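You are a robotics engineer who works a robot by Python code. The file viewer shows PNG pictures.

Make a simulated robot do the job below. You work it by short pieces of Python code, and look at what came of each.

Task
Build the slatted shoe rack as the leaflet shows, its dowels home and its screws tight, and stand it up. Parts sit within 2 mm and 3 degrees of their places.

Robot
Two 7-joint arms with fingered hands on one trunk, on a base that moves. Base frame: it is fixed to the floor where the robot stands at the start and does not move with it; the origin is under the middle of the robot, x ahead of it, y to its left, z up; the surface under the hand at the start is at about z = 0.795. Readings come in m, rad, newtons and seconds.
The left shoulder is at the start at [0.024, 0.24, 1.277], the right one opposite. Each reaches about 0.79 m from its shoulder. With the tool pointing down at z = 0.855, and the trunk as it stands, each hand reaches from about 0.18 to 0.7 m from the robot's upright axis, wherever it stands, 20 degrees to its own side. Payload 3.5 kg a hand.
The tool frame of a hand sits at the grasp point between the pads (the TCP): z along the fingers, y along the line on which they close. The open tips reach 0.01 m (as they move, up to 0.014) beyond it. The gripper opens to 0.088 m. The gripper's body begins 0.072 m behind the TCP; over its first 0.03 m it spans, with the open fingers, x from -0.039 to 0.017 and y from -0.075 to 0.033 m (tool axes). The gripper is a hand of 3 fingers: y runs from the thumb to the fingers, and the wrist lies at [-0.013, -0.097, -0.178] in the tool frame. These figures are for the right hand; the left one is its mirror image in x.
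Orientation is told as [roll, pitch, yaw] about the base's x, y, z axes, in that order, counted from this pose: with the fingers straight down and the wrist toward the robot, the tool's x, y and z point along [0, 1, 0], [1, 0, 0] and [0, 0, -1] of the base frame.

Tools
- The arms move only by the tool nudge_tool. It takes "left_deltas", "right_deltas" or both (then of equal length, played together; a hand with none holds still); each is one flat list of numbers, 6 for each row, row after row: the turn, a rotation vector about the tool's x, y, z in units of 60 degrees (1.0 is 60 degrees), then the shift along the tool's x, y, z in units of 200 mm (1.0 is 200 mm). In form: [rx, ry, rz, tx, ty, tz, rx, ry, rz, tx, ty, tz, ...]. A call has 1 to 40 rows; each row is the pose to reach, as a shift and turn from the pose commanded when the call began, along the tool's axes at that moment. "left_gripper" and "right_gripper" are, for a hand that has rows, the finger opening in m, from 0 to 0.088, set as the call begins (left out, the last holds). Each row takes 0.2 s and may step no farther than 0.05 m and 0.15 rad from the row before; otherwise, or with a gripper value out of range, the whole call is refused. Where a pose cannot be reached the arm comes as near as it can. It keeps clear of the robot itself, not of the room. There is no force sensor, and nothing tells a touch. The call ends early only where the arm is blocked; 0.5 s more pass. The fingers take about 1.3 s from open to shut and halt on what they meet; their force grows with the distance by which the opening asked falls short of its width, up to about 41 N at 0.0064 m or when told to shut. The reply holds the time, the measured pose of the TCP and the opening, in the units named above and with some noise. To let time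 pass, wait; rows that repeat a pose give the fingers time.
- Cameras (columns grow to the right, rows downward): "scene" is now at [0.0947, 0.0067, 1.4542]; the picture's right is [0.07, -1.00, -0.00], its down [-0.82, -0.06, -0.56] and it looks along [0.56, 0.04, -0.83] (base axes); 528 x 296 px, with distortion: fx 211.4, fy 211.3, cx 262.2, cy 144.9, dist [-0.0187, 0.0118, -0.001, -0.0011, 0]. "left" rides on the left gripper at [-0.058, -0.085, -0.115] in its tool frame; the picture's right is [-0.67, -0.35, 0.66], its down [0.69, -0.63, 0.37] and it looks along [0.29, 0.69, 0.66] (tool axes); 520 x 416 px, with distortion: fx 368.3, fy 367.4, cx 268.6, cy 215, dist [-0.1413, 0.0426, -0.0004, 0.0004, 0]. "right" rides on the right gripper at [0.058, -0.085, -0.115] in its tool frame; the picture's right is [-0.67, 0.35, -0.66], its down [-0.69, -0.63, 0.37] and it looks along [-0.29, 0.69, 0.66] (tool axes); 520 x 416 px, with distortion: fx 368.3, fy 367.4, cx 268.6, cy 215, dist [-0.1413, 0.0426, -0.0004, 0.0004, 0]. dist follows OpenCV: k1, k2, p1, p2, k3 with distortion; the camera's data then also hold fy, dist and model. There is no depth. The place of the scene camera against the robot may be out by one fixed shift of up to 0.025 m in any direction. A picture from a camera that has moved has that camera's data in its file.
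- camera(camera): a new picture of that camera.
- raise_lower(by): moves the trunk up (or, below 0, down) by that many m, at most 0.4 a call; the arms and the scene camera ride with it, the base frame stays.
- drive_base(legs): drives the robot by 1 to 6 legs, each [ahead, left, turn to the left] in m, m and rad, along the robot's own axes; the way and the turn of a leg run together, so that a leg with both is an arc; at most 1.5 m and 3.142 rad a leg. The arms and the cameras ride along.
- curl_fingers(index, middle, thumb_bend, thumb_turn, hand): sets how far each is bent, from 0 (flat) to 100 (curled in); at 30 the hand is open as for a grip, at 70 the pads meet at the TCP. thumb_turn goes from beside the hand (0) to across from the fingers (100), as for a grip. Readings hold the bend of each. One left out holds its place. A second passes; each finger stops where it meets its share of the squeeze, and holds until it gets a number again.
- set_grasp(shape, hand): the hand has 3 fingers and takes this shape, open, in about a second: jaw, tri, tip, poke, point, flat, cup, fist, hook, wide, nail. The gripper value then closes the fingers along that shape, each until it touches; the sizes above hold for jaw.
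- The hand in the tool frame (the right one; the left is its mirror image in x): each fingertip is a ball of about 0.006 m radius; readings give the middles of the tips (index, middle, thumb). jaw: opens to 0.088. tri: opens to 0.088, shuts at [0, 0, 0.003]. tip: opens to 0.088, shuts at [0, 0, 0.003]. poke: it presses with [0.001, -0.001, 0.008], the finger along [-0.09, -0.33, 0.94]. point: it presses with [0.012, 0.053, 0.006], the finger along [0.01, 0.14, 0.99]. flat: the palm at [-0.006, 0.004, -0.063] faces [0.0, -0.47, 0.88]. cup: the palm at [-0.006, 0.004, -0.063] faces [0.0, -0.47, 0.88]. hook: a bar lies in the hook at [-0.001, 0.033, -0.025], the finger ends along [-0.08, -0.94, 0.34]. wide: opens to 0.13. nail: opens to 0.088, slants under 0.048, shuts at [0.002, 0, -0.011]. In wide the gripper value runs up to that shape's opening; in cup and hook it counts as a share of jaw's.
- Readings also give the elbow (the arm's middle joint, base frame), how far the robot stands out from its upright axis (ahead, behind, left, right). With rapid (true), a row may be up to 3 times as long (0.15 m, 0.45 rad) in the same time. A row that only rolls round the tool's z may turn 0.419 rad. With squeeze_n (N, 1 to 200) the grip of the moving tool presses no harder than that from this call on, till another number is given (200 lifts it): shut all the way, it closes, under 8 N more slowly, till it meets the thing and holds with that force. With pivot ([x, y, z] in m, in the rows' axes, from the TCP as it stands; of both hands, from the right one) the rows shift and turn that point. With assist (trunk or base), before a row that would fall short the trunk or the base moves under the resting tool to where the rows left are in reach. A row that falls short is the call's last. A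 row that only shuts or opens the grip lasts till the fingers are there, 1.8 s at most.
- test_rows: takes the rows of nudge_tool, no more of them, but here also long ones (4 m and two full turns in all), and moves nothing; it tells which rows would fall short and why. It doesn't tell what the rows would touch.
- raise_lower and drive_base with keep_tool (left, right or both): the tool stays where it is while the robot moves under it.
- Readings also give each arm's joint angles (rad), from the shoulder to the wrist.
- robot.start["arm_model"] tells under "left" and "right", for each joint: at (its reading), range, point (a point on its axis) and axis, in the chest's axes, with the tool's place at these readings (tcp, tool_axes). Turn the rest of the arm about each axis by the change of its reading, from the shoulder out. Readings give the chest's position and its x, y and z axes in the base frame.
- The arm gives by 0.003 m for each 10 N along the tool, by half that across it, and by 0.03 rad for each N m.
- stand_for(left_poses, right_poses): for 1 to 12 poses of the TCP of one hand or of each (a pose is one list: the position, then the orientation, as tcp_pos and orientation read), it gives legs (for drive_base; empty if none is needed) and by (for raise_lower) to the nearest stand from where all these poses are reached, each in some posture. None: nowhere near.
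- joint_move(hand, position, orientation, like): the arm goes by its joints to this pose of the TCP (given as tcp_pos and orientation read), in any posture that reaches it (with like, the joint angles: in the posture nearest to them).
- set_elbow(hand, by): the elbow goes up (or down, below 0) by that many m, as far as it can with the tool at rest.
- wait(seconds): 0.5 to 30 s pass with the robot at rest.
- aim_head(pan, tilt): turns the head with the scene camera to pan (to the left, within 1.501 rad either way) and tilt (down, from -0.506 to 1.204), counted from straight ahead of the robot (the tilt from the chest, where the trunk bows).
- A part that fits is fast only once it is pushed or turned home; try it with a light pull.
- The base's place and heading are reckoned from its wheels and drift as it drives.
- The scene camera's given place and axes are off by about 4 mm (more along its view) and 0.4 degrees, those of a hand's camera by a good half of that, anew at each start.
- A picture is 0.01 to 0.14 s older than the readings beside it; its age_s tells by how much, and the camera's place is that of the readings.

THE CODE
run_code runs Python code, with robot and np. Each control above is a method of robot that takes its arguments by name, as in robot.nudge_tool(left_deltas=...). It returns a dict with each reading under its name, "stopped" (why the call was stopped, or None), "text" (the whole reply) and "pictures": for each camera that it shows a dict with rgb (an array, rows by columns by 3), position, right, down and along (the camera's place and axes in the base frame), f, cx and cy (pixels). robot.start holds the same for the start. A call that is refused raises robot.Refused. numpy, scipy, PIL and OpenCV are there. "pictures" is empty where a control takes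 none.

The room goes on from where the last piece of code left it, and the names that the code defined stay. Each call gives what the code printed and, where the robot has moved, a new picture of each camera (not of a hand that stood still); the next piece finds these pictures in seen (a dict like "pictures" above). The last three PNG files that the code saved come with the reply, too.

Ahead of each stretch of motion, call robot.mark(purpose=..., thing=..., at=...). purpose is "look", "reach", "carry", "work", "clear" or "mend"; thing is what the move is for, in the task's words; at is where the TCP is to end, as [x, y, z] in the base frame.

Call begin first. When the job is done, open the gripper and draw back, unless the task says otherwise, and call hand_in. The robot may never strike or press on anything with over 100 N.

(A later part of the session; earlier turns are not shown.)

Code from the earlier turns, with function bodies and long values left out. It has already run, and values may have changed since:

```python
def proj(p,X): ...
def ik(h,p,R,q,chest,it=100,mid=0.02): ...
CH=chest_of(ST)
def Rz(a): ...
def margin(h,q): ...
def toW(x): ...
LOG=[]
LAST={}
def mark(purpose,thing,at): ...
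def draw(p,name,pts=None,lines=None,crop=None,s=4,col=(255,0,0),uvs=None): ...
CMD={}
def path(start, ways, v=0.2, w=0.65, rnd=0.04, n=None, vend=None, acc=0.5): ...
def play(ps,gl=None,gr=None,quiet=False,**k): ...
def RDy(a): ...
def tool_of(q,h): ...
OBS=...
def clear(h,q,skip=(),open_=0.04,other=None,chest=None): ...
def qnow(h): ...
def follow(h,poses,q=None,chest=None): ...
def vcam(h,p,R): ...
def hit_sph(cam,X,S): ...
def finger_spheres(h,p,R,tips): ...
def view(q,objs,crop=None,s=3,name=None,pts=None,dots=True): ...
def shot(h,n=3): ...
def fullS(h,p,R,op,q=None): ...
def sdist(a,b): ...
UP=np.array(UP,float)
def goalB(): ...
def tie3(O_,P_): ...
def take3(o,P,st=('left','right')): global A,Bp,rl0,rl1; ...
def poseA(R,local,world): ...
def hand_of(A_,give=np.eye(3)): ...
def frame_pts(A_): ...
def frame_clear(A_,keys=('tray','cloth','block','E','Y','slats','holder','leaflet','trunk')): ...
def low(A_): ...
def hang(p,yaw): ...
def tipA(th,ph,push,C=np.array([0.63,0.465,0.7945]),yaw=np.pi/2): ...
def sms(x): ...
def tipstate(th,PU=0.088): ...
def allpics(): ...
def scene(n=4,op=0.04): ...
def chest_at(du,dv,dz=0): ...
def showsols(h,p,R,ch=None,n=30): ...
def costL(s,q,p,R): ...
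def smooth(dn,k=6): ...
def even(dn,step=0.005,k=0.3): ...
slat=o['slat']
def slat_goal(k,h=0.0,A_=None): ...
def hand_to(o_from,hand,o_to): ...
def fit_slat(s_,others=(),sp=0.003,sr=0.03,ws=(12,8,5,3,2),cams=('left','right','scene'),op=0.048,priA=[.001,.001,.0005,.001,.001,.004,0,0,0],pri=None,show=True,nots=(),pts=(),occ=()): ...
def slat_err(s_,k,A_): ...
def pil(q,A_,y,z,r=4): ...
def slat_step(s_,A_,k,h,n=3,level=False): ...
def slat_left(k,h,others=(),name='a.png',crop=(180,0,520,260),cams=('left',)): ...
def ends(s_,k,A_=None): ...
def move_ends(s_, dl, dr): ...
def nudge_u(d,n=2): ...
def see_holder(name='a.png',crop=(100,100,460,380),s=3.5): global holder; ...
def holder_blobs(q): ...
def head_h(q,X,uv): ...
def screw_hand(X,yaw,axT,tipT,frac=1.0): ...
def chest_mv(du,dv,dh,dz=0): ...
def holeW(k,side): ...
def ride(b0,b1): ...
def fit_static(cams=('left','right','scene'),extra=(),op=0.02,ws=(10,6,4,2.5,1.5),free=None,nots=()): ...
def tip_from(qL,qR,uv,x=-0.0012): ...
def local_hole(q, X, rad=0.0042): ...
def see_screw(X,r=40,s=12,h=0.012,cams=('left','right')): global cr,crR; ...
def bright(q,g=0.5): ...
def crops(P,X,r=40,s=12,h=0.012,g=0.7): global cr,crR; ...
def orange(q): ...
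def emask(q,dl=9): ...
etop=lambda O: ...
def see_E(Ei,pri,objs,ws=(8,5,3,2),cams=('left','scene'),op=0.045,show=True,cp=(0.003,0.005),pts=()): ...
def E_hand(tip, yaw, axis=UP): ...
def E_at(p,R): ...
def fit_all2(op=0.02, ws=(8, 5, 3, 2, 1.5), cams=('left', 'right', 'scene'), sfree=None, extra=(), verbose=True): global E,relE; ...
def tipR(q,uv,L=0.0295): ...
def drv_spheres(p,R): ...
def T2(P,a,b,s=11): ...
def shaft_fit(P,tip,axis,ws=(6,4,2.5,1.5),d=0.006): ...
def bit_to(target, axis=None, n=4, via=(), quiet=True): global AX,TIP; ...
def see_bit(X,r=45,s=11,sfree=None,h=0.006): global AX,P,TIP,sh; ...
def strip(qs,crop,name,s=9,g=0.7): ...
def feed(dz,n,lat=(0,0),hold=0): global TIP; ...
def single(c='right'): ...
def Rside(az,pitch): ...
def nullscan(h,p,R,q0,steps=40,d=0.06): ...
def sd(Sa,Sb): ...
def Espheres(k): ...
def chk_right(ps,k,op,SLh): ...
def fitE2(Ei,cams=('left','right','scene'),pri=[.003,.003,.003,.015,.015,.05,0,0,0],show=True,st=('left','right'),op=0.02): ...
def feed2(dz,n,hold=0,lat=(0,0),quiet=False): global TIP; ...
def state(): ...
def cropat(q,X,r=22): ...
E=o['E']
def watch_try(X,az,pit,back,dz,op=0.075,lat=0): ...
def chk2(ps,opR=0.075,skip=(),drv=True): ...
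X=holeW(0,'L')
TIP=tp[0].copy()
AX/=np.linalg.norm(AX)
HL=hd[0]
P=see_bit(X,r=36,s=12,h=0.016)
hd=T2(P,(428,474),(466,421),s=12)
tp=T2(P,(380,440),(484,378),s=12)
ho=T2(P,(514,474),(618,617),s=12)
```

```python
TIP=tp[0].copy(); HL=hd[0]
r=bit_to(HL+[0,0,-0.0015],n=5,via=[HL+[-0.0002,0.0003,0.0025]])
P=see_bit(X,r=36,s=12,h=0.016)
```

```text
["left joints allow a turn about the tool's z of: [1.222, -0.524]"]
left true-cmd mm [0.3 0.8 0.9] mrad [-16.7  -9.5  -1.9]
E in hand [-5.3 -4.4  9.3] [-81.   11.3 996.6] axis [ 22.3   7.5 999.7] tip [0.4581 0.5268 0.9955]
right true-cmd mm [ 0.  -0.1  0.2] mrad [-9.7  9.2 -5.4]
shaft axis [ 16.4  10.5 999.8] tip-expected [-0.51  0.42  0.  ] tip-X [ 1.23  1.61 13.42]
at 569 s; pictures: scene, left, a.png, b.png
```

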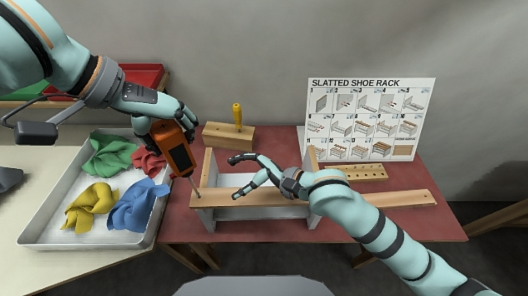

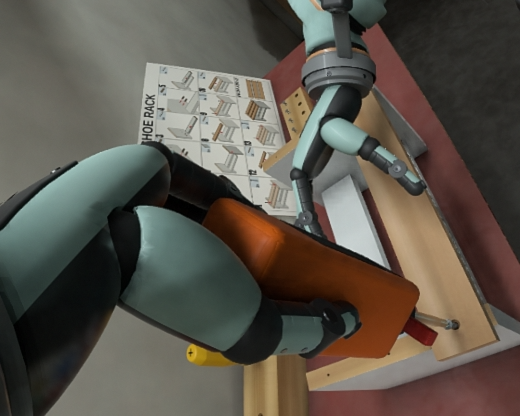

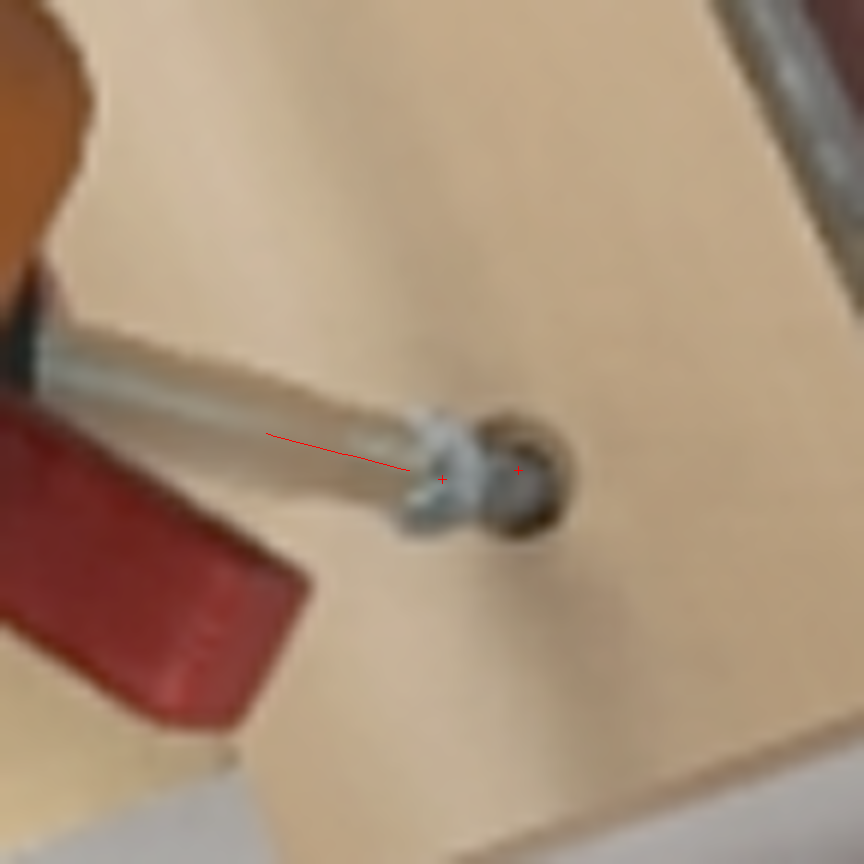

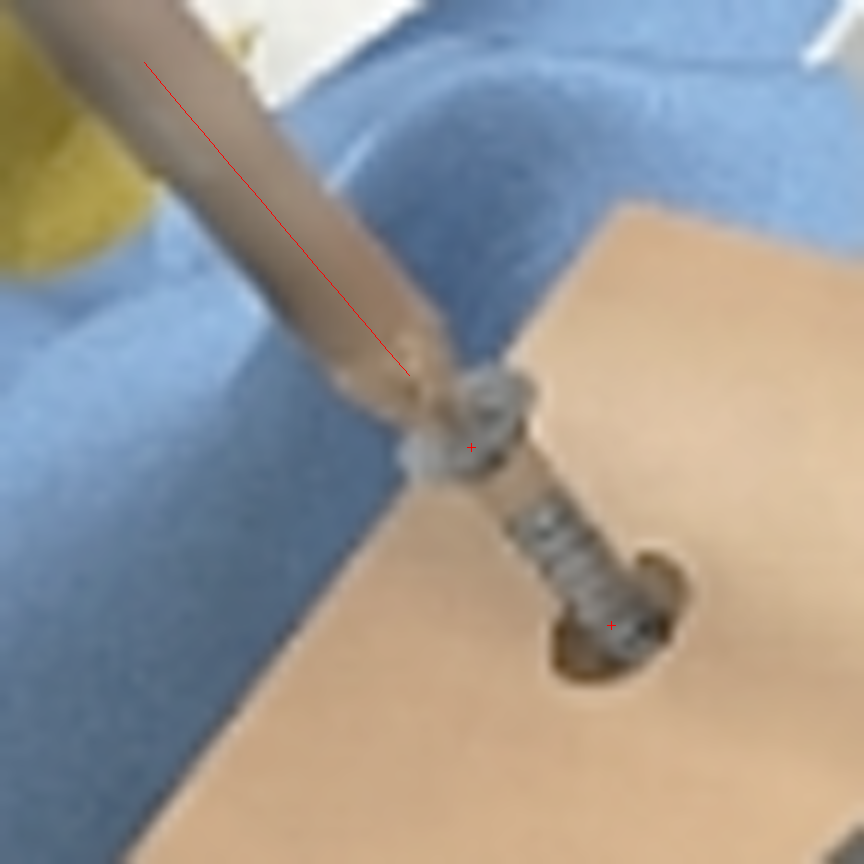

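```python
mark('work','drive front left screw',CMD['left'][0]-[0,0,0.02])
TIP[2]=0.9935
r=bit_to(np.r_[X[:2]+[0.0003,0],TIP[2]-0.0025],axis=UP,n=3)
r=feed(0.005,7,hold=1)
P=see_bit(X,r=36,s=12,h=0.016); state()
```

```text
["left joints allow a turn about the tool's z of: [1.222, -0.349]"]
left n 8 at [0.4669 0.5224 1.1688] err mm [3.  0.7 3.5] rot [-0.013  0.001  0.   ] grip 0.031 q [ 0.96  1.15 -0.55  2.37  2.03 -1.56  0.54]
["left joints allow a turn about the tool's z of: [1.222, -0.349]"]
left true-cmd mm [ 0.6 -1.4  1.4] mrad [-16.3  -3.1   0.4]
E in hand [-4.7 -3.9 11.2] [-71.9  14.7 997.3] axis [   2.6   -3.  1000. ] tip [0.4591 0.5236 0.9874]
right true-cmd mm [-0.2 -0.9  1. ] mrad [-11.4  10.1  -3.8]
shaft axis [   4.1   -0.8 1000. ] tip-expected [-0.36 -0.06  0.  ] tip-X [-0.06 -0.06  6.7 ]
left [0.4669 0.5224 1.1688] err [2.4 2.1 2.2] rot [-12.7   0.6   0.2] [[-3.6, 22.2, 3.6], [10.0, 16.6, 1.6], [-13.0, -26.3, 2.1]] [55.0, 61.0, 55.0, 92.0]
right [0.4773 0.4404 1.0402] err [ 0.9  1.2 -0.6] rot [-0.9  5.9 -2.8] [[4.6, 44.9, 3.6], [-10.3, 43.6, 2.6], [0.2, -44.4, 3.2]] [36.0, 36.0, 35.0, 98.0]
t 571.8 None
at 573 s; pictures: scene, left, a.png, b.png
```

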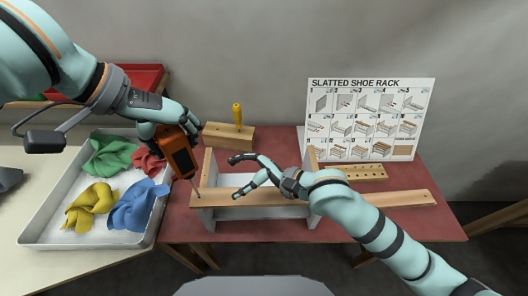

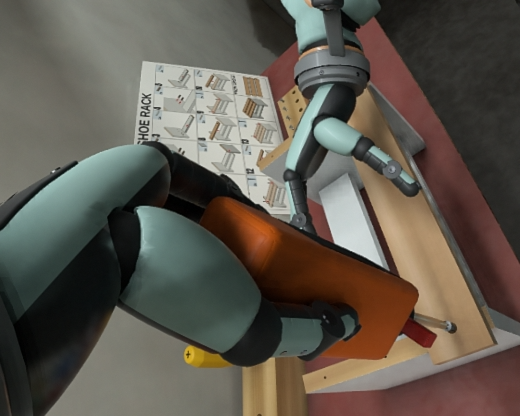

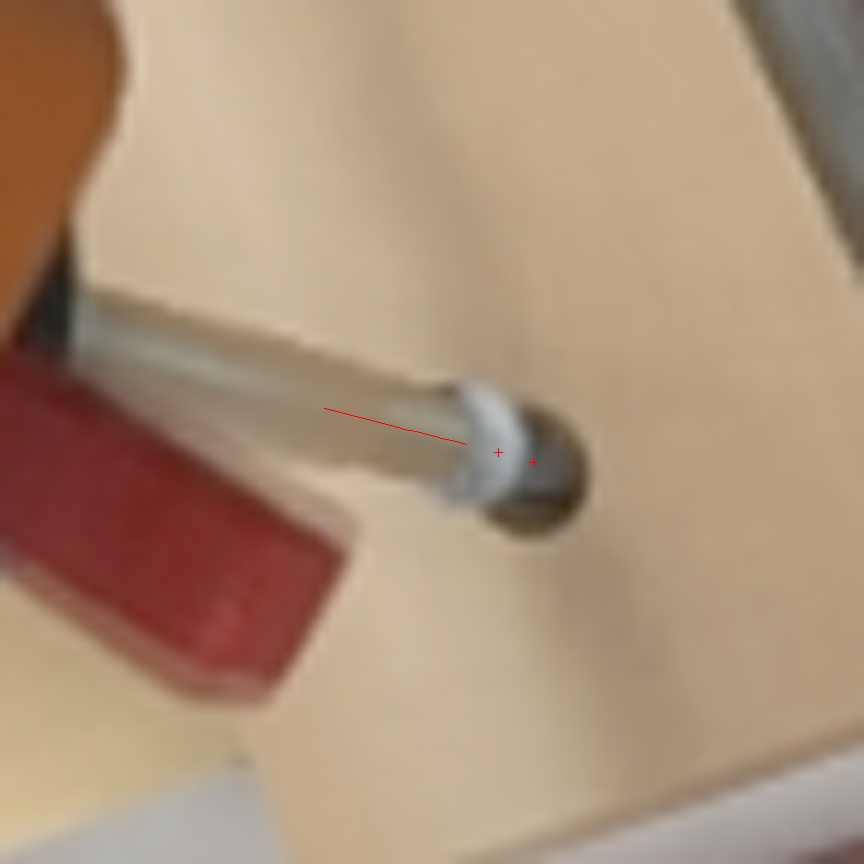

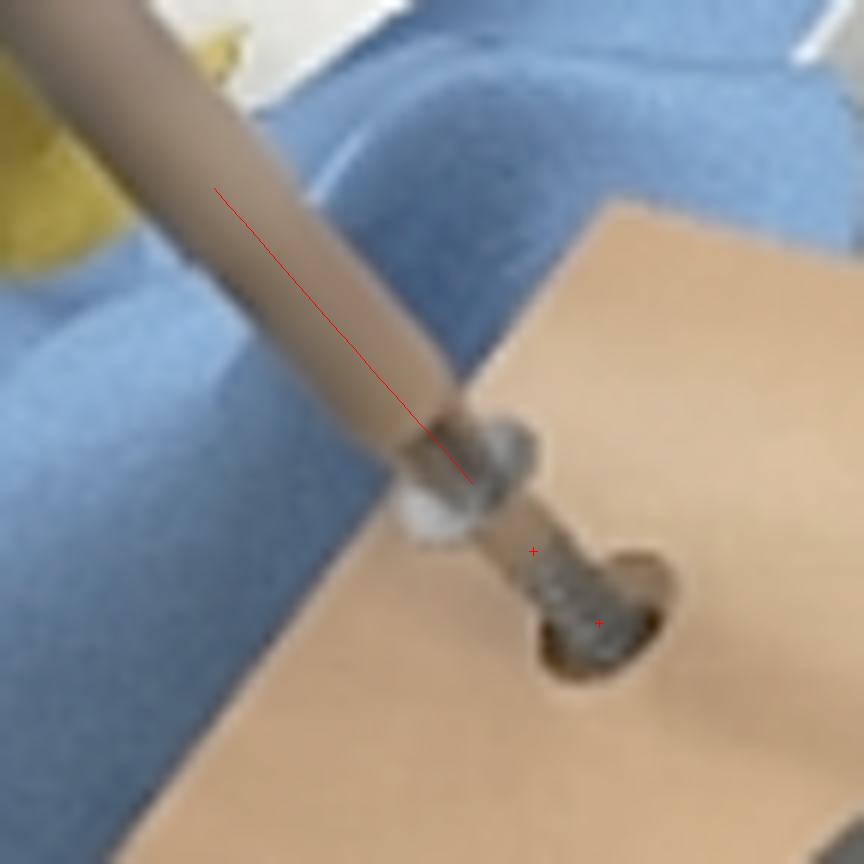

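```python
def Eaz(k): return np.degrees(np.arctan2(-k.R[1,0],-k.R[0,0]))
def leftS(): return np.concatenate([fullS('left',*CMD['left'],0.04,qnow('left')),finger_spheres('left',*CMD['left'],LAST['left_fingertips'])])
def grip_plan(k,daz=-8,zz=-0.033,pit=22,n=None):
    Rs=Rside(Eaz(k)+daz,pit); G=k.W([0,0,zz])-0.003*Rs[:,2]; p0,R0=CMD['right']
    pre=G-0.06*Rs[:,2]-[0,0,0.018]
    return path(CMD['right'],[(pre,Rs),(G,Rs)],v=0.14,rnd=0.03,n=n),G,Rs
print(E,Eaz(E)); SLh=leftS()
psG,G,Rs_=grip_plan(E); chk_right(psG,E,0.075,SLh)
for a in(0,-10,-20):
    Rr=Rz(np.radians(a))@Rs_; print(a,sdist(fullS('right',G,Rr,0.04),SLh),ik('right',G-[0,0,0.02],Rr,follow('right',psG)[0][-1],CH)[0].round(2))
```

```text
E p [0.4595 0.5231 1.1551] z-axis [ 0.0026 -0.003   1.    ] x-axis [ 0.6294 -0.7771 -0.004 ] dim [ 41.1  41.1 107.6] 129.00813018265146
left/body/nose/room [(109, 77, 57, 58), (94, 65, 46, 72), (71, 48, 35, 78), (50, 38, 36, 77), (35, 25, 36, 74), (24, 13, 34, 71), (13, 11, 28, 69), (9, 10, 27, 68)]
0.0001 [ 0.73  0.43 -0.84  2.    1.31 -0.84  1.37] [0.14 0.05 0.03 0.05 0.19 0.02 0.08]
every row is in reach
right fingertips at the last pose, as now bent (base frame): [[0.579, 0.461, 1.126], [0.581, 0.457, 1.113], [0.498, 0.427, 1.122]]
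0 0.009413502612229804 [ 0.69  0.43 -0.86  1.98  1.31 -0.81  1.3 ]
-10 0.007280176372281058 [ 0.58  0.37 -0.83  2.08  0.96 -0.9   1.59]
-20 0.005652399030269059 [ 0.47  0.27 -0.82  2.16  0.69 -1.05  1.79]
at 575 s; pictures: scene
```

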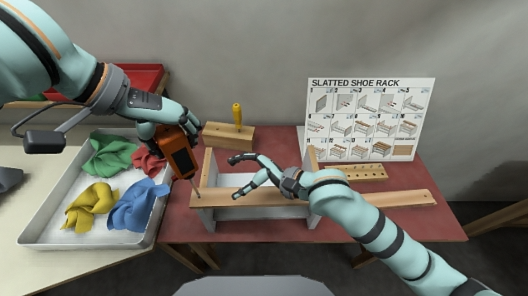

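```python
o,P=fitE2(E,cams=('left','right'),show=False); E=o['E']
psG,G,Rs_=grip_plan(E,zz=-0.034,pit=20)
mark('reach','screwdriver',G)
r=play({'right':psG})
o,P=fitE2(E,cams=('left','right'),show=False)
qL=shot('left',3); draw(bright(qL,0.8),'a.png',s=2)
```

```text
E p [0.4599 0.5235 1.1547] z-axis [ 0.0029 -0.0017  1.    ] x-axis [ 0.6146 -0.7889 -0.0032] dim [ 41.1  41.1 107.6] tip [0.4594 0.5238 0.987 ] az 127.9
left true [0.4645 0.5208 1.166 ] true-meas [-2.4 -1.6 -2.8] true-cmd [ 0.   0.4 -0.6] E in hand [-4.4 -3.9 11.2]
right true [0.4765 0.4393 1.0407] true-meas [-0.8 -1.1  0.5] true-cmd [ 0.1  0.1 -0.1] E in hand [138.1  -3.5  35.6]
right n 8 at [0.4627 0.5215 1.1212] err mm [ 1.5  0.4 -0.5] rot [-0.006  0.008  0.002] grip 0.0758 q [ 0.69  0.42 -0.82  2.02  1.29 -0.85  1.38]
["right joints allow a turn about the tool's z of: [2.094, -0.175]"]
E p [0.4601 0.5235 1.1537] z-axis [0.008  0.0019 1.    ] x-axis [ 0.5816 -0.8135 -0.0031] dim [ 41.1  41.1 107.6] tip [0.4588 0.5232 0.986 ] az 125.6
left true [0.4642 0.521  1.1665] true-meas [-1.7 -0.9 -2.6] true-cmd [-0.3  0.7 -0.1] E in hand [-4.  -3.4 12.7]
right true [0.4617 0.5191 1.1207] true-meas [-1.  -2.4 -0.5] true-cmd [ 0.5 -2.  -1. ] E in hand [32.6  0.5 -7. ]
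at 577 s; pictures: scene, right, a.png
```

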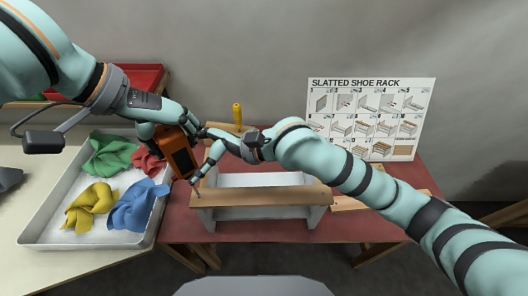

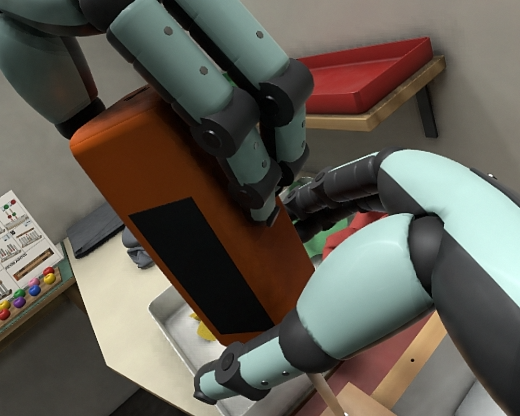

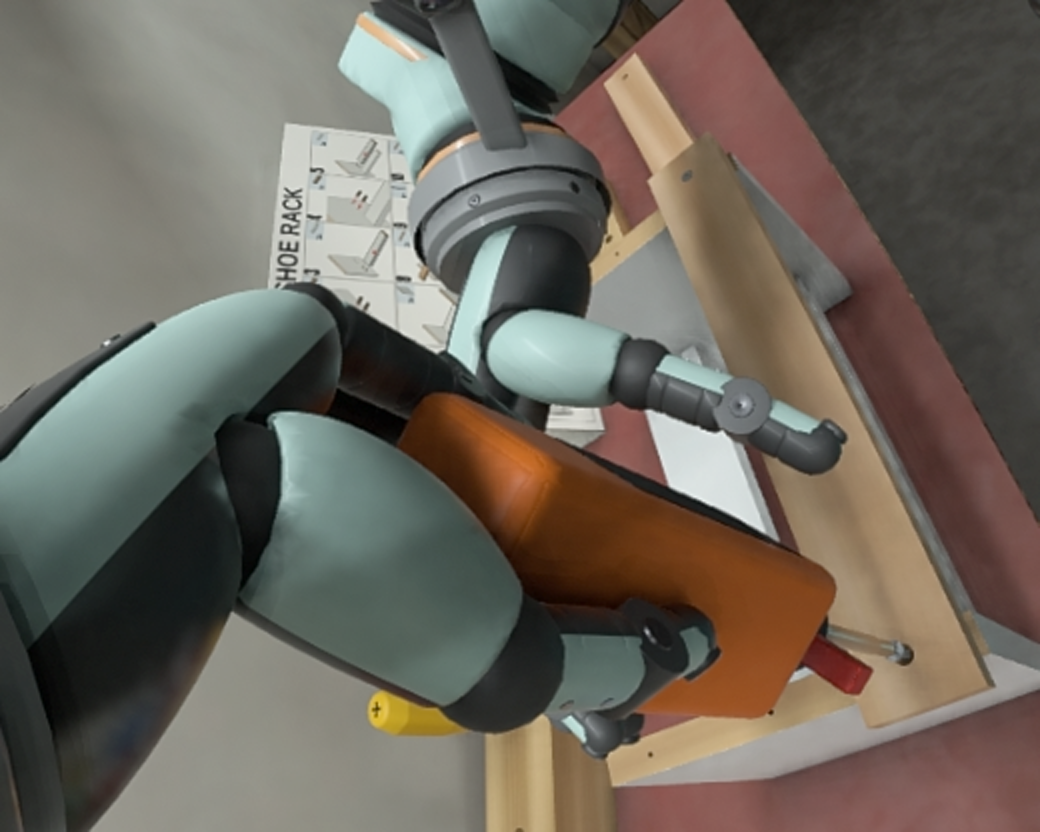

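```python
E=o['E']; CMD['right']=(CMD['right'][0]+np.array([0.0005,-0.002,-0.001]),CMD['right'][1])
def drive2(dz,n,turn=0,nt=10,hold=3,c=None):
    global TIP
    ps={'left':[],'right':[]}
    for i in range(1,n+1):
        d=np.array([0,0,-dz*i/n]); s=min(1,i/nt); s=s*s*(3-2*s); Rr=Rz(np.radians(turn*s))
        ps['left'].append((CMD['left'][0]+d,CMD['left'][1]))
        c_=CMD['right'][0] if c is None else c
        ps['right'].append((c_+Rr@(CMD['right'][0]-c_)+d,Rr@CMD['right'][1]))
    for h in ps: ps[h]+=[ps[h][-1]]*hold
    r=play(ps,quiet=True); TIP=TIP-[0,0,dz]; state(); return r
mark('work','drive front left screw',CMD['left'][0]-[0,0,0.018])
r=play({'right':[CMD['right']]},gr=0.028,squeeze_n=41,quiet=True); state()
r=drive2(0.014,22,turn=-17,c=E.W([0,0,-0.034]),hold=2)
q1=shot('left',6); q2=shot('left',1); q3=shot('left',1)
strip([q1,q2,q3],cropat(q1,X,16),'a.png',s=11)
Ei=E.copy(); Ei.p=E.p-[0,0,0.01]; Ei.R=Rz(np.radians(-14))@E.R
o,P=fitE2(Ei,cams=('left','right','scene'),show=False); view(P[0],o,s=2,name='b.png')
```

```text
["right joints allow a turn about the tool's z of: [2.094, -0.175]"]
left [0.4646 0.5224 1.1692] err [0.1 2.1 2.6] rot [-12.7  -2.5  -0.9] [[-4.1, 22.1, 3.9], [8.7, 18.1, 1.8], [-11.7, -26.2, 1.7]] [55.0, 60.0, 55.0, 93.0]
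right [0.4623 0.521  1.1204] err [ 0.7  1.8 -0.3] rot [-7.5  9.5  3.5] [[6.2, 24.3, 2.8], [-8.4, 24.7, 2.7], [-1.2, -24.2, 2.3]] [54.0, 53.0, 59.0, 100.0]
t 578.6 None
["left joints allow a turn about the tool's z of: [1.396, -0.349]", "right joints allow a turn about the tool's z of: [1.047, -5.585]"]
left [0.4649 0.5232 1.1555] err [0.4 2.9 2.9] rot [-12.7  -2.5  -4.9] [[-4.1, 22.1, 3.9], [9.7, 19.0, 3.2], [-7.5, -28.1, 2.6]] [56.0, 58.0, 54.0, 95.0]
right [0.4619 0.5218 1.1098] err [1.6 3.  3.1] rot [ 2.4 -0.5 11.2] [[4.9, 24.1, 4.8], [-8.9, 24.2, 3.9], [1.1, -25.0, 1.9]] [53.0, 52.0, 55.0, 100.0]
t 583.9 None
E p [0.4584 0.5228 1.1446] z-axis [-0.0056 -0.0001  1.    ] x-axis [ 0.4642 -0.8857  0.0025] dim [ 41.1  41.1 107.6] tip [0.4593 0.5228 0.9769] az 117.7
left true [0.4637 0.5203 1.1536] true-meas [-1.2 -2.8 -1.9] true-cmd [-0.8  0.   1. ] E in hand [-4.9 -3.8  8.7]
right true [0.4606 0.519  1.1092] true-meas [-1.3 -2.8 -0.6] true-cmd [0.3 0.1 2.5] E in hand [34.8 -1.4 -8.1]
at 585 s; pictures: scene, right, left, a.png, b.png
```

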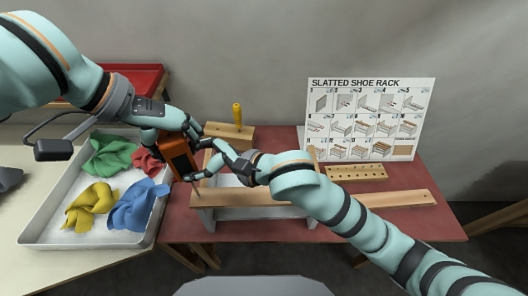

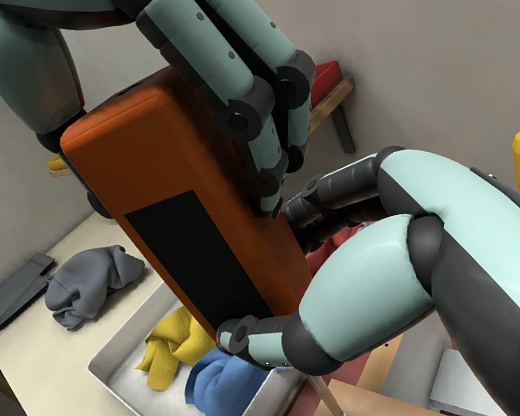

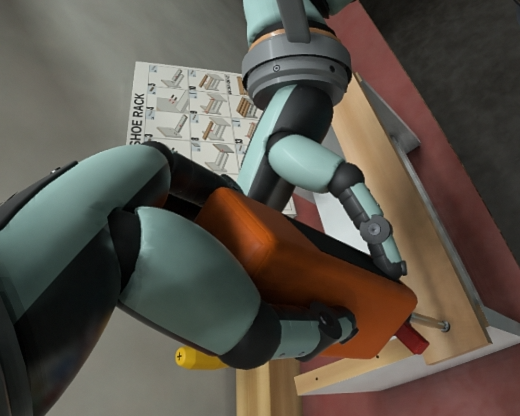

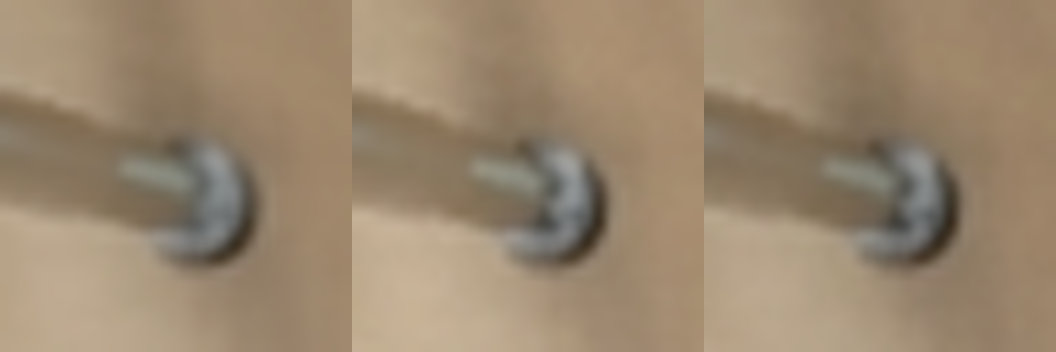

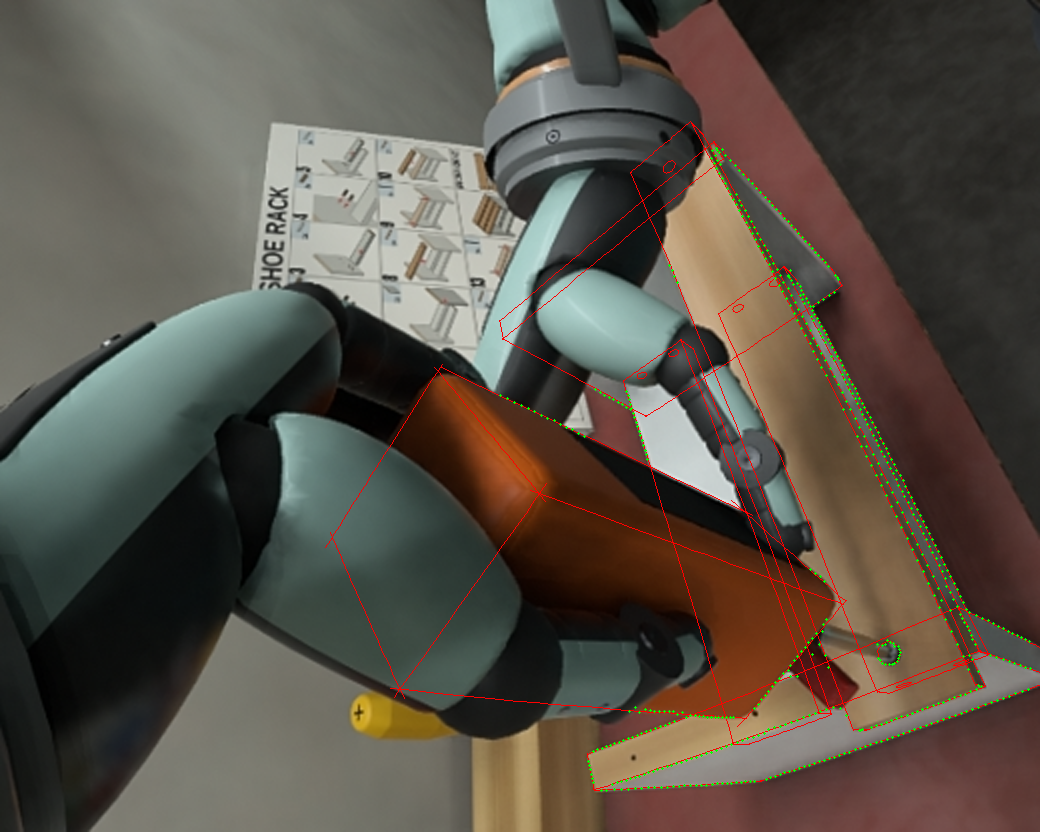

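```python
E=o['E']; q0=shot('left',4)
r=drive2(0.006,9,turn=-5,nt=6,c=E.W([0,0,-0.034]),hold=3)
q1=shot('left',4); q2=shot('left',1); q3=shot('left',1)
strip([q0,q1,q2,q3],cropat(q1,X,16),'a.png',s=11)
Ei=E.copy(); Ei.p=E.p-[0,0,0.001]
o,P=fitE2(Ei,cams=('left','right','scene'),show=False)
```

```text
["left joints allow a turn about the tool's z of: [1.396, -0.349]", "right joints allow a turn about the tool's z of: [0.698, -5.411]"]
left [0.4647 0.5224 1.149 ] err [0.2 2.1 2.4] rot [-13.   -1.6  -4.9] [[-4.1, 21.4, 3.2], [10.3, 20.1, 3.6], [-7.5, -28.1, 2.6]] [56.0, 58.0, 55.0, 95.0]
right [0.4625 0.5201 1.1048] err [2.5 1.4 4.1] rot [ 2.2  0.3 17.5] [[5.3, 24.1, 3.7], [-8.1, 25.2, 4.5], [1.1, -25.0, 1.9]] [54.0, 52.0, 55.0, 100.0]
t 587.6 None
E p [0.459  0.5226 1.1423] z-axis [-0.0038 -0.0028  1.    ] x-axis [ 0.4198 -0.9076 -0.0009] dim [ 41.1  41.1 107.6] tip [0.4596 0.5231 0.9746] az 114.8
left true [0.4644 0.52   1.1478] true-meas [-0.3 -2.4 -1.2] true-cmd [-0.  -0.3  1.2] E in hand [-4.8 -4.   5.3]
right true [0.4613 0.5197 1.1022] true-meas [-1.1 -0.3 -2.6] true-cmd [1.4 1.  1.5] E in hand [ 38.8  -1.8 -10.6]
at 588 s; pictures: scene, right, left, a.png
```

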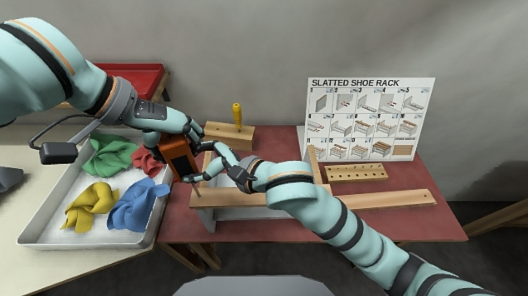

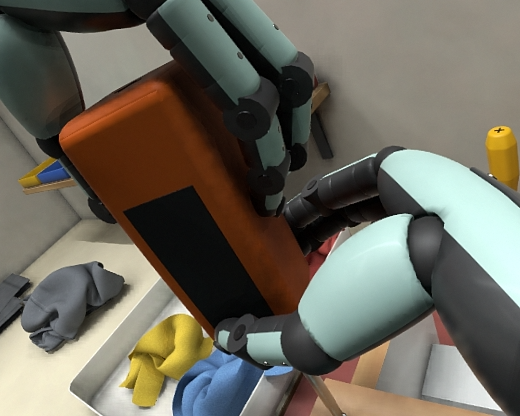

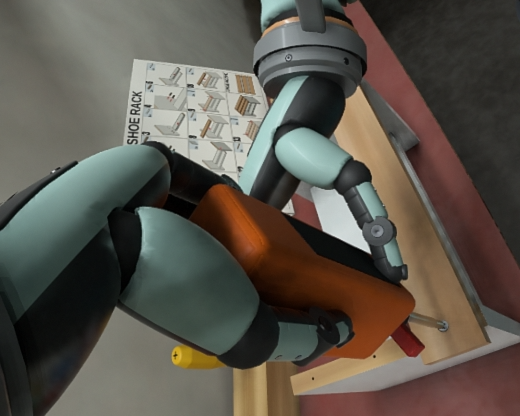

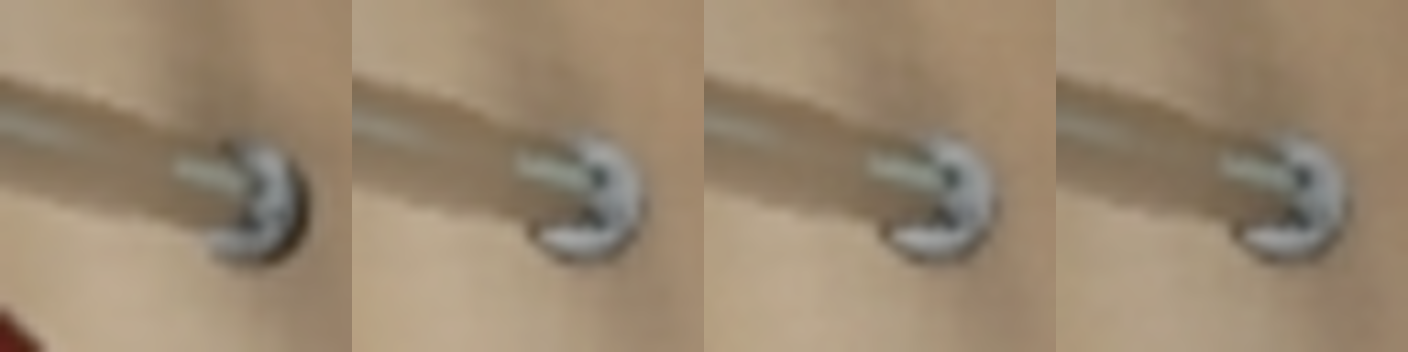

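```python
E=o['E']; q0=q1
def push2(dl,dr,n,hold=3):
    ps={h:[(CMD[h][0]-[0,0,d*min(1,(i+1)/n)],CMD[h][1]) for i in range(n+hold)] for h,d in(('left',dl),('right',dr))}
    r=play(ps,quiet=True); state(); return r
r=push2(0.007,0.0015,5)
q1=shot('left',4); q2=shot('left',1); q3=shot('left',1)
strip([q0,q1,q2,q3],cropat(q1,X,16),'a.png',s=11)
o,P=fitE2(E,cams=('left','right','scene'),show=False); draw(bright(P[1],0.7),'b.png',s=2)
```

```text
["left joints allow a turn about the tool's z of: [1.396, -0.349]", "right joints allow a turn about the tool's z of: [0.698, -5.411]"]
left [0.4638 0.5216 1.1446] err [-0.7  1.3  5. ] rot [-15.5  -3.5   1.1] [[-4.1, 21.4, 3.2], [10.3, 20.1, 3.6], [-7.9, -29.0, 2.1]] [56.0, 58.0, 55.0, 95.0]
right [0.461  0.5201 1.1037] err [1.  1.4 4.5] rot [ 3.5 -1.5 23.5] [[5.3, 24.1, 3.7], [-7.7, 26.1, 3.9], [1.1, -25.0, 1.9]] [54.0, 52.0, 55.0, 100.0]
t 589.8 None
E p [0.4577 0.5215 1.1423] z-axis [-0.0108 -0.0083  0.9999] x-axis [ 0.4399 -0.898  -0.0027] dim [ 41.1  41.1 107.6] tip [0.4596 0.5229 0.9746] az 116.1
left true [0.4639 0.5192 1.144 ] true-meas [ 0.1 -2.4 -0.6] true-cmd [-0.6 -1.1  4.3] E in hand [-5.2 -4.1  1.4]
right true [0.4604 0.5188 1.1016] true-meas [-0.6 -1.3 -2.1] true-cmd [0.4 0.2 2.4] E in hand [ 39.3  -2.1 -10.9]
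at 590 s; pictures: scene, left, a.png, b.png
```

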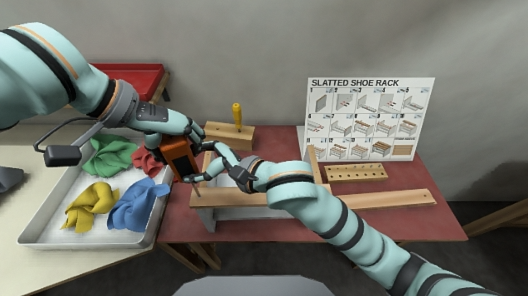

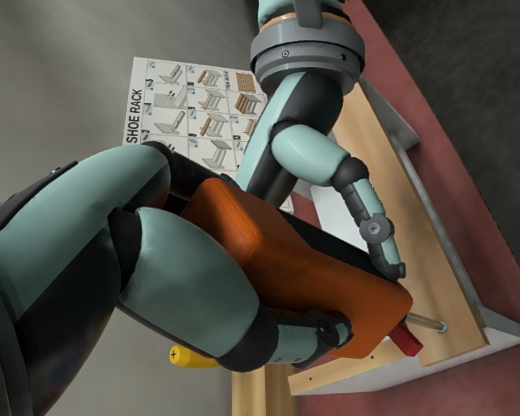

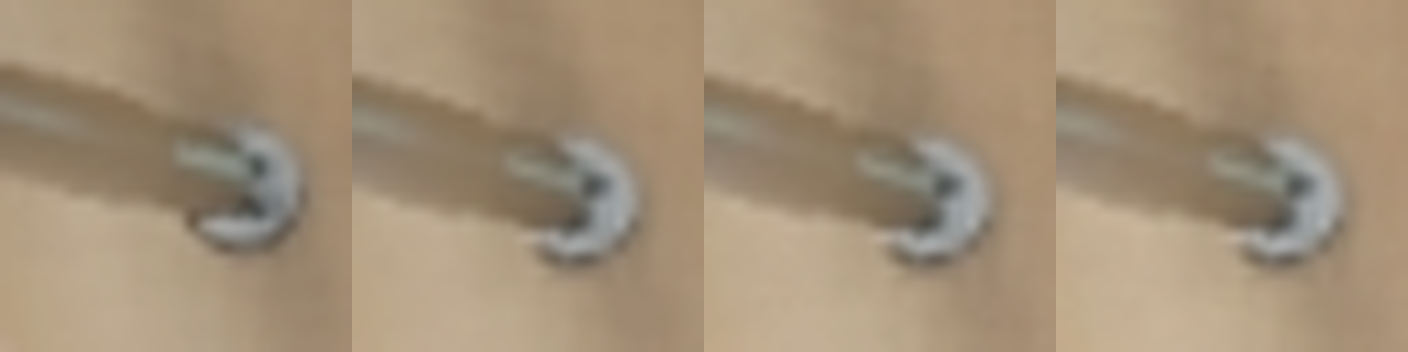

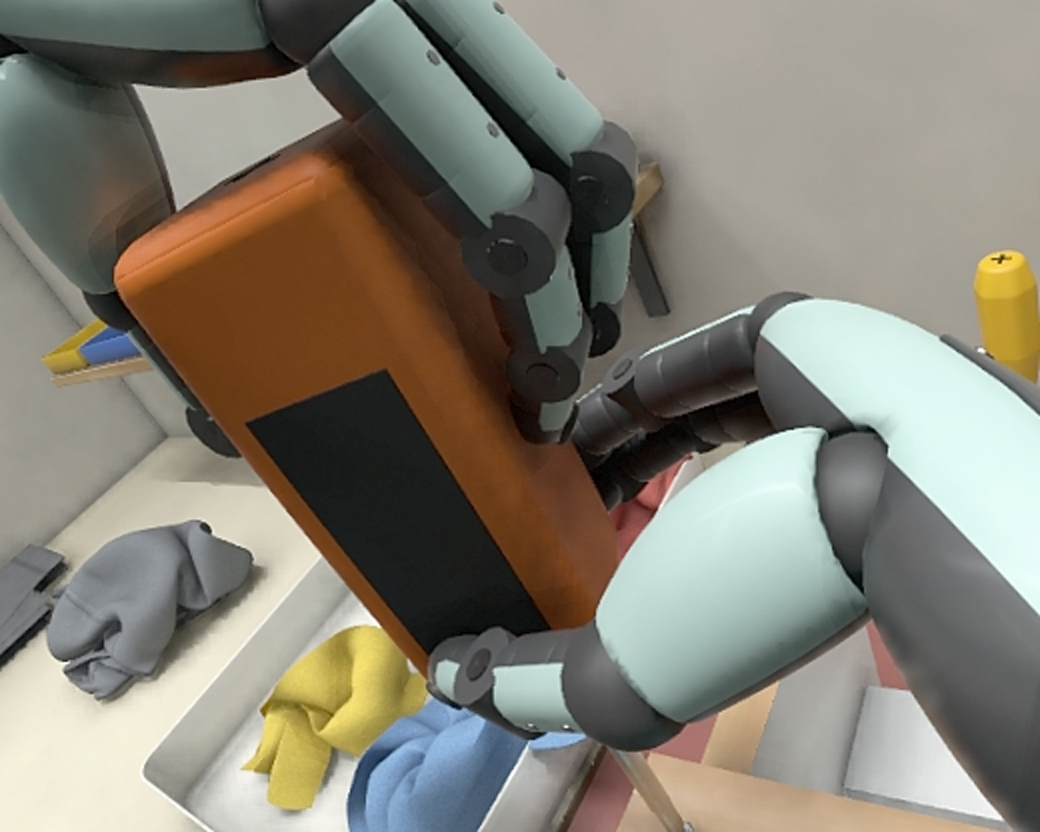

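```python
E=o['E']; q0=q1
r=push2(0.005,0.0,4)
q1=shot('left',4); q2=shot('left',1); q3=shot('left',1)
strip([q0,q1,q2,q3],cropat(q1,X,16),'a.png',s=11)
o,P=fitE2(E,cams=('left','right','scene'),show=False); draw(bright(P[1],0.7),'b.png',s=2)
```

```text
["left joints allow a turn about the tool's z of: [1.571, -0.349]", "right joints allow a turn about the tool's z of: [0.698, -5.411]"]
left [0.4631 0.5214 1.1428] err [-1.4  1.   8.2] rot [-8.3 -6.4 -0.1] [[-4.1, 21.4, 3.2], [9.8, 20.1, 1.5], [-6.4, -26.6, 1.9]] [56.0, 58.0, 55.0, 97.0]
right [0.4598 0.519  1.1022] err [-0.2  0.3  3. ] rot [ 2.2  0.3 20.5] [[9.6, 22.6, 3.8], [-6.9, 26.2, 3.6], [1.8, -25.0, 2.5]] [54.0, 52.0, 55.0, 99.0]
t 591.7 None
E p [0.4577 0.521  1.1421] z-axis [-0.0117 -0.0116  0.9999] x-axis [ 0.4377 -0.8991 -0.0053] dim [ 41.1  41.1 107.6] tip [0.4596 0.5229 0.9744] az 116.0
left true [0.4629 0.5192 1.141 ] true-meas [-0.2 -2.2 -1.8] true-cmd [-1.6 -1.1  6.3] E in hand [-4.3 -3.4 -1.4]
right true [0.4603 0.5181 1.1011] true-meas [ 0.5 -1.  -1.1] true-cmd [ 0.3 -0.6  1.9] E in hand [ 39.7  -2.2 -10.8]
at 592 s; pictures: scene, left, a.png, b.png
```

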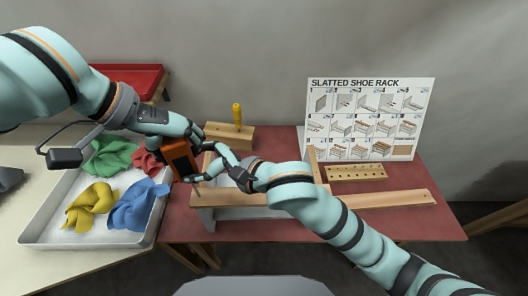

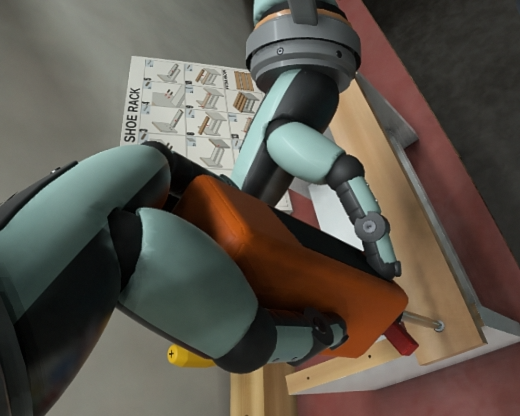

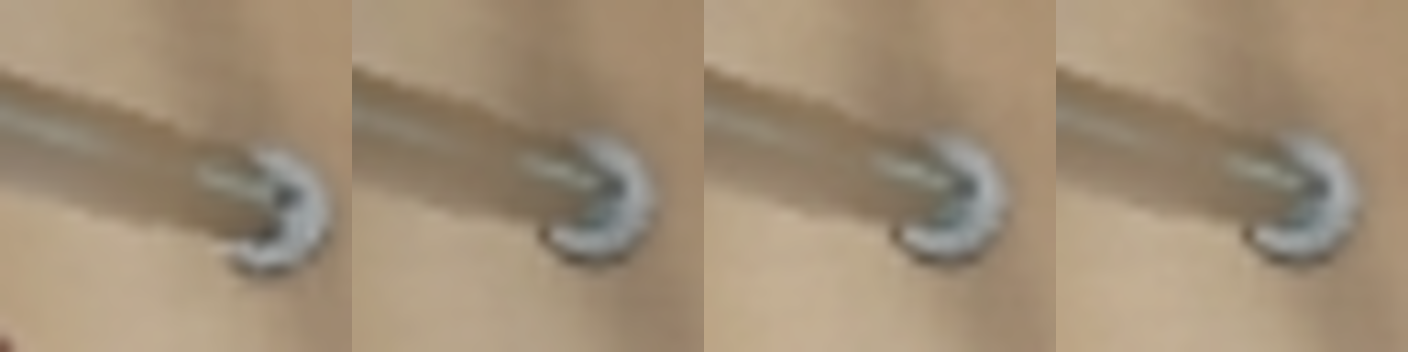

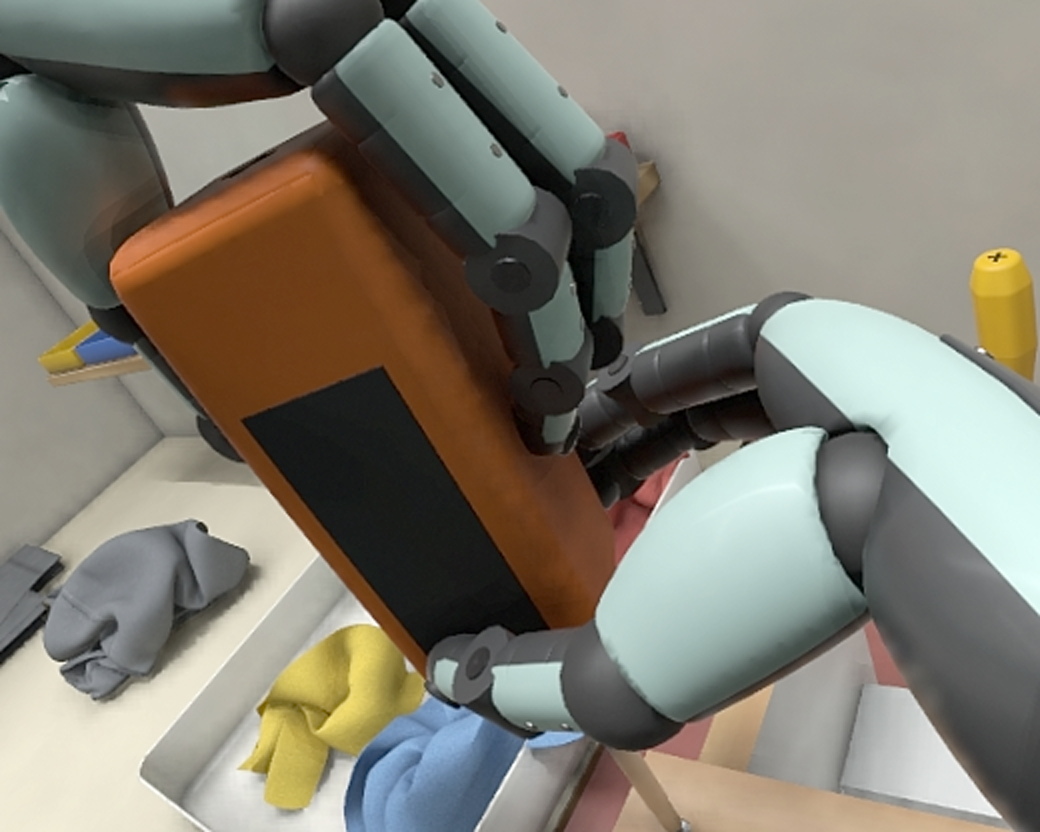

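```python
E=o['E']
OBS.pop('scr',None)
t=tool_of(P[0],'left'); relE=((E.p-t[0])@t[1],t[1].T@E.R); print(relE)
CMD['left']=(CMD['left'][0]-[0,0,0.0015],CMD['left'][1])
def park_try(tip,yaw,pts):
    p,R=E_hand(tip,yaw); c=vcam('left',p,R); k=E_at(p,R); S=np.r_[fullS('left',p,R,0.04),drv_spheres(p,R)]; S=S[np.linalg.norm(S[:,:3]-c['position'],axis=1)>0.04]
    q,e=ik('left',p,R,qnow('left'),CH); return proj(c,np.array(pts)).round(0).tolist(),hit_sph(c['position'],np.array(pts),S).tolist(),round(margin('left',q),2),clear('left',q)
XL,XR=holeW(1,'L'),holeW(1,'R')
Sr=fullS('right',XL+[0,0,0.03],RDy(42),0.01)
for tip in([0.527,0.60,1.0],[0.527,0.615,1.0],[0.515,0.61,0.97],[0.51,0.61,0.94],[0.50,0.61,1.0]):
    for yaw in(-72,-85):
        p,R=E_hand(tip,yaw); print(tip,yaw,park_try(tip,yaw,[XL,XL+[0.024,0.02,0],XR,XL+[0,0,0.03]]),round(sdist(Sr,np.r_[fullS('left',p,R,0.04),drv_spheres(p,R)]),3))
qS=scene(4,0.04); 
s1=slat.copy(); s1.p=np.array([0.521,-0.005,0.8162]); s2=slat.copy(); s2.name='slat2'; s2.p=np.array([0.52,0.0,0.8024])
view(qS,{'slat':s1,'s2':s2},crop=(320,150,480,240),s=6,name='a.png')
for r in LOG[150:]:
    p=toW(r['right_tcp_pos'])
    if p[2]<0.9: print(round(r['clock']),p.round(3),np.round(r['right_joint angles'],2),r['robot x, y, heading'])
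```

```text
(array([-0.0043, -0.0034, -0.0014]), array([[ 0.1373,  0.9888,  0.0588],
       [ 0.9905, -0.1366, -0.015 ],
       [-0.0068,  0.0603, -0.9982]]))
[0.527, 0.6, 1.0] -72 ([[417.0, 245.0], [400.0, 276.0], [328.0, 55.0], [402.0, 235.0]], [False, True, False, False], np.float64(0.45), (0.087, 'trunk')) 0.012
[0.527, 0.6, 1.0] -85 ([[400.0, 255.0], [390.0, 289.0], [283.0, 98.0], [385.0, 246.0]], [True, True, False, True], np.float64(0.52), (0.085, 'trunk')) 0.012
[0.527, 0.615, 1.0] -72 ([[411.0, 230.0], [394.0, 261.0], [325.0, 49.0], [396.0, 219.0]], [False, True, False, False], np.float64(0.47), (0.088, 'trunk')) 0.026
[0.527, 0.615, 1.0] -85 ([[392.0, 242.0], [382.0, 275.0], [280.0, 94.0], [376.0, 233.0]], [True, True, False, False], np.float64(0.49), (0.087, 'trunk')) 0.026
[0.515, 0.61, 0.97] -72 ([[385.0, 231.0], [368.0, 264.0], [305.0, 44.0], [367.0, 220.0]], [False, True, False, False], np.float64(0.4), (0.089, 'trunk')) 0.019
[0.515, 0.61, 0.97] -85 ([[368.0, 246.0], [357.0, 281.0], [261.0, 91.0], [349.0, 236.0]], [True, True, False, True], np.float64(0.49), (0.088, 'trunk')) 0.019
[0.51, 0.61, 0.94] -72 ([[362.0, 223.0], [344.0, 258.0], [288.0, 32.0], [341.0, 211.0]], [False, True, False, False], np.float64(0.38), (0.09, 'trunk')) 0.021
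[0.51, 0.61, 0.94] -85 ([[345.0, 240.0], [333.0, 277.0], [243.0, 82.0], [323.0, 229.0]], [True, True, False, True], np.float64(0.46), (0.088, 'trunk')) 0.021
[0.5, 0.61, 1.0] -72 ([[386.0, 248.0], [370.0, 278.0], [311.0, 64.0], [370.0, 239.0]], [True, True, False, False], np.float64(0.36), (0.09, 'trunk')) 0.029
[0.5, 0.61, 1.0] -85 ([[372.0, 264.0], [362.0, 297.0], [269.0, 109.0], [355.0, 257.0]], [True, True, False, True], np.float64(0.44), (0.089, 'trunk')) 0.029
329 [ 0.615 -0.046  0.852] [ 0.78  1.   -1.2   1.37  1.   -0.6   0.83] [0.1237, 0.255, -0.165]
330 [ 0.614 -0.042  0.834] [ 0.76  0.96 -1.2   1.31  0.96 -0.57  0.82] [0.1237, 0.255, -0.165]
331 [ 0.614 -0.042  0.834] [ 0.76  0.96 -1.2   1.31  0.96 -0.57  0.82] [0.1237, 0.255, -0.165]
456 [0.52  0.009 0.858] [ 0.71  1.1  -1.29  1.85  0.61 -0.96  1.58] [0.1237, 0.255, -0.165]
457 [0.52  0.009 0.836] [ 0.68  1.06 -1.29  1.78  0.56 -0.92  1.57] [0.1237, 0.255, -0.165]
458 [0.52  0.008 0.835] [ 0.68  1.06 -1.29  1.78  0.56 -0.92  1.57] [0.1237, 0.255, -0.165]
480 [0.634 0.108 0.862] [ 0.95  0.71 -1.3   1.37  0.84 -0.91  1.27] [0.1237, 0.255, -0.165]
482 [0.636 0.109 0.834] [ 0.93  0.66 -1.33  1.26  0.79 -0.82  1.25] [0.1237, 0.255, -0.165]
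482 [0.636 0.109 0.833] [ 0.93  0.66 -1.33  1.26  0.79 -0.81  1.24] [0.1237, 0.255, -0.165]
483 [0.635 0.109 0.834] [ 0.93  0.66 -1.33  1.26  0.8  -0.82  1.24] [0.1237, 0.255, -0.165]
484 [0.635 0.108 0.835] [ 0.93  0.66 -1.32  1.26  0.8  -0.82  1.25] [0.1237, 0.255, -0.165]
486 [0.636 0.108 0.846] [ 0.94  0.68 -1.32  1.31  0.82 -0.85  1.25] [0.1237, 0.255, -0.165]
487 [0.638 0.108 0.868] [ 0.96  0.72 -1.3   1.38  0.86 -0.91  1.26] [0.1237, 0.255, -0.165]
506 [0.637 0.079 0.853] [ 0.87  1.09 -1.42  1.52  0.8  -0.58  1.16] [0.1922, 0.3702, -0.166]
508 [0.641 0.079 0.835] [ 0.85  1.05 -1.42  1.46  0.78 -0.55  1.14] [0.1922, 0.3702, -0.166]
509 [0.641 0.079 0.835] [ 0.85  1.05 -1.42  1.46  0.78 -0.55  1.15] [0.1922, 0.3702, -0.166]
510 [0.639 0.078 0.833] [ 0.85  1.04 -1.42  1.45  0.77 -0.54  1.14] [0.1922, 0.3702, -0.166]
511 [0.639 0.078 0.833] [ 0.85  1.04 -1.42  1.45  0.77 -0.54  1.14] [0.1922, 0.3702, -0.166]
512 [0.639 0.078 0.834] [ 0.85  1.04 -1.42  1.45  0.78 -0.54  1.14] [0.1922, 0.3702, -0.166]
515 [0.639 0.078 0.846] [ 0.86  1.07 -1.42  1.49  0.8  -0.56  1.15] [0.1922, 0.3702, -0.166]
at 592 s; pictures: a.png
```

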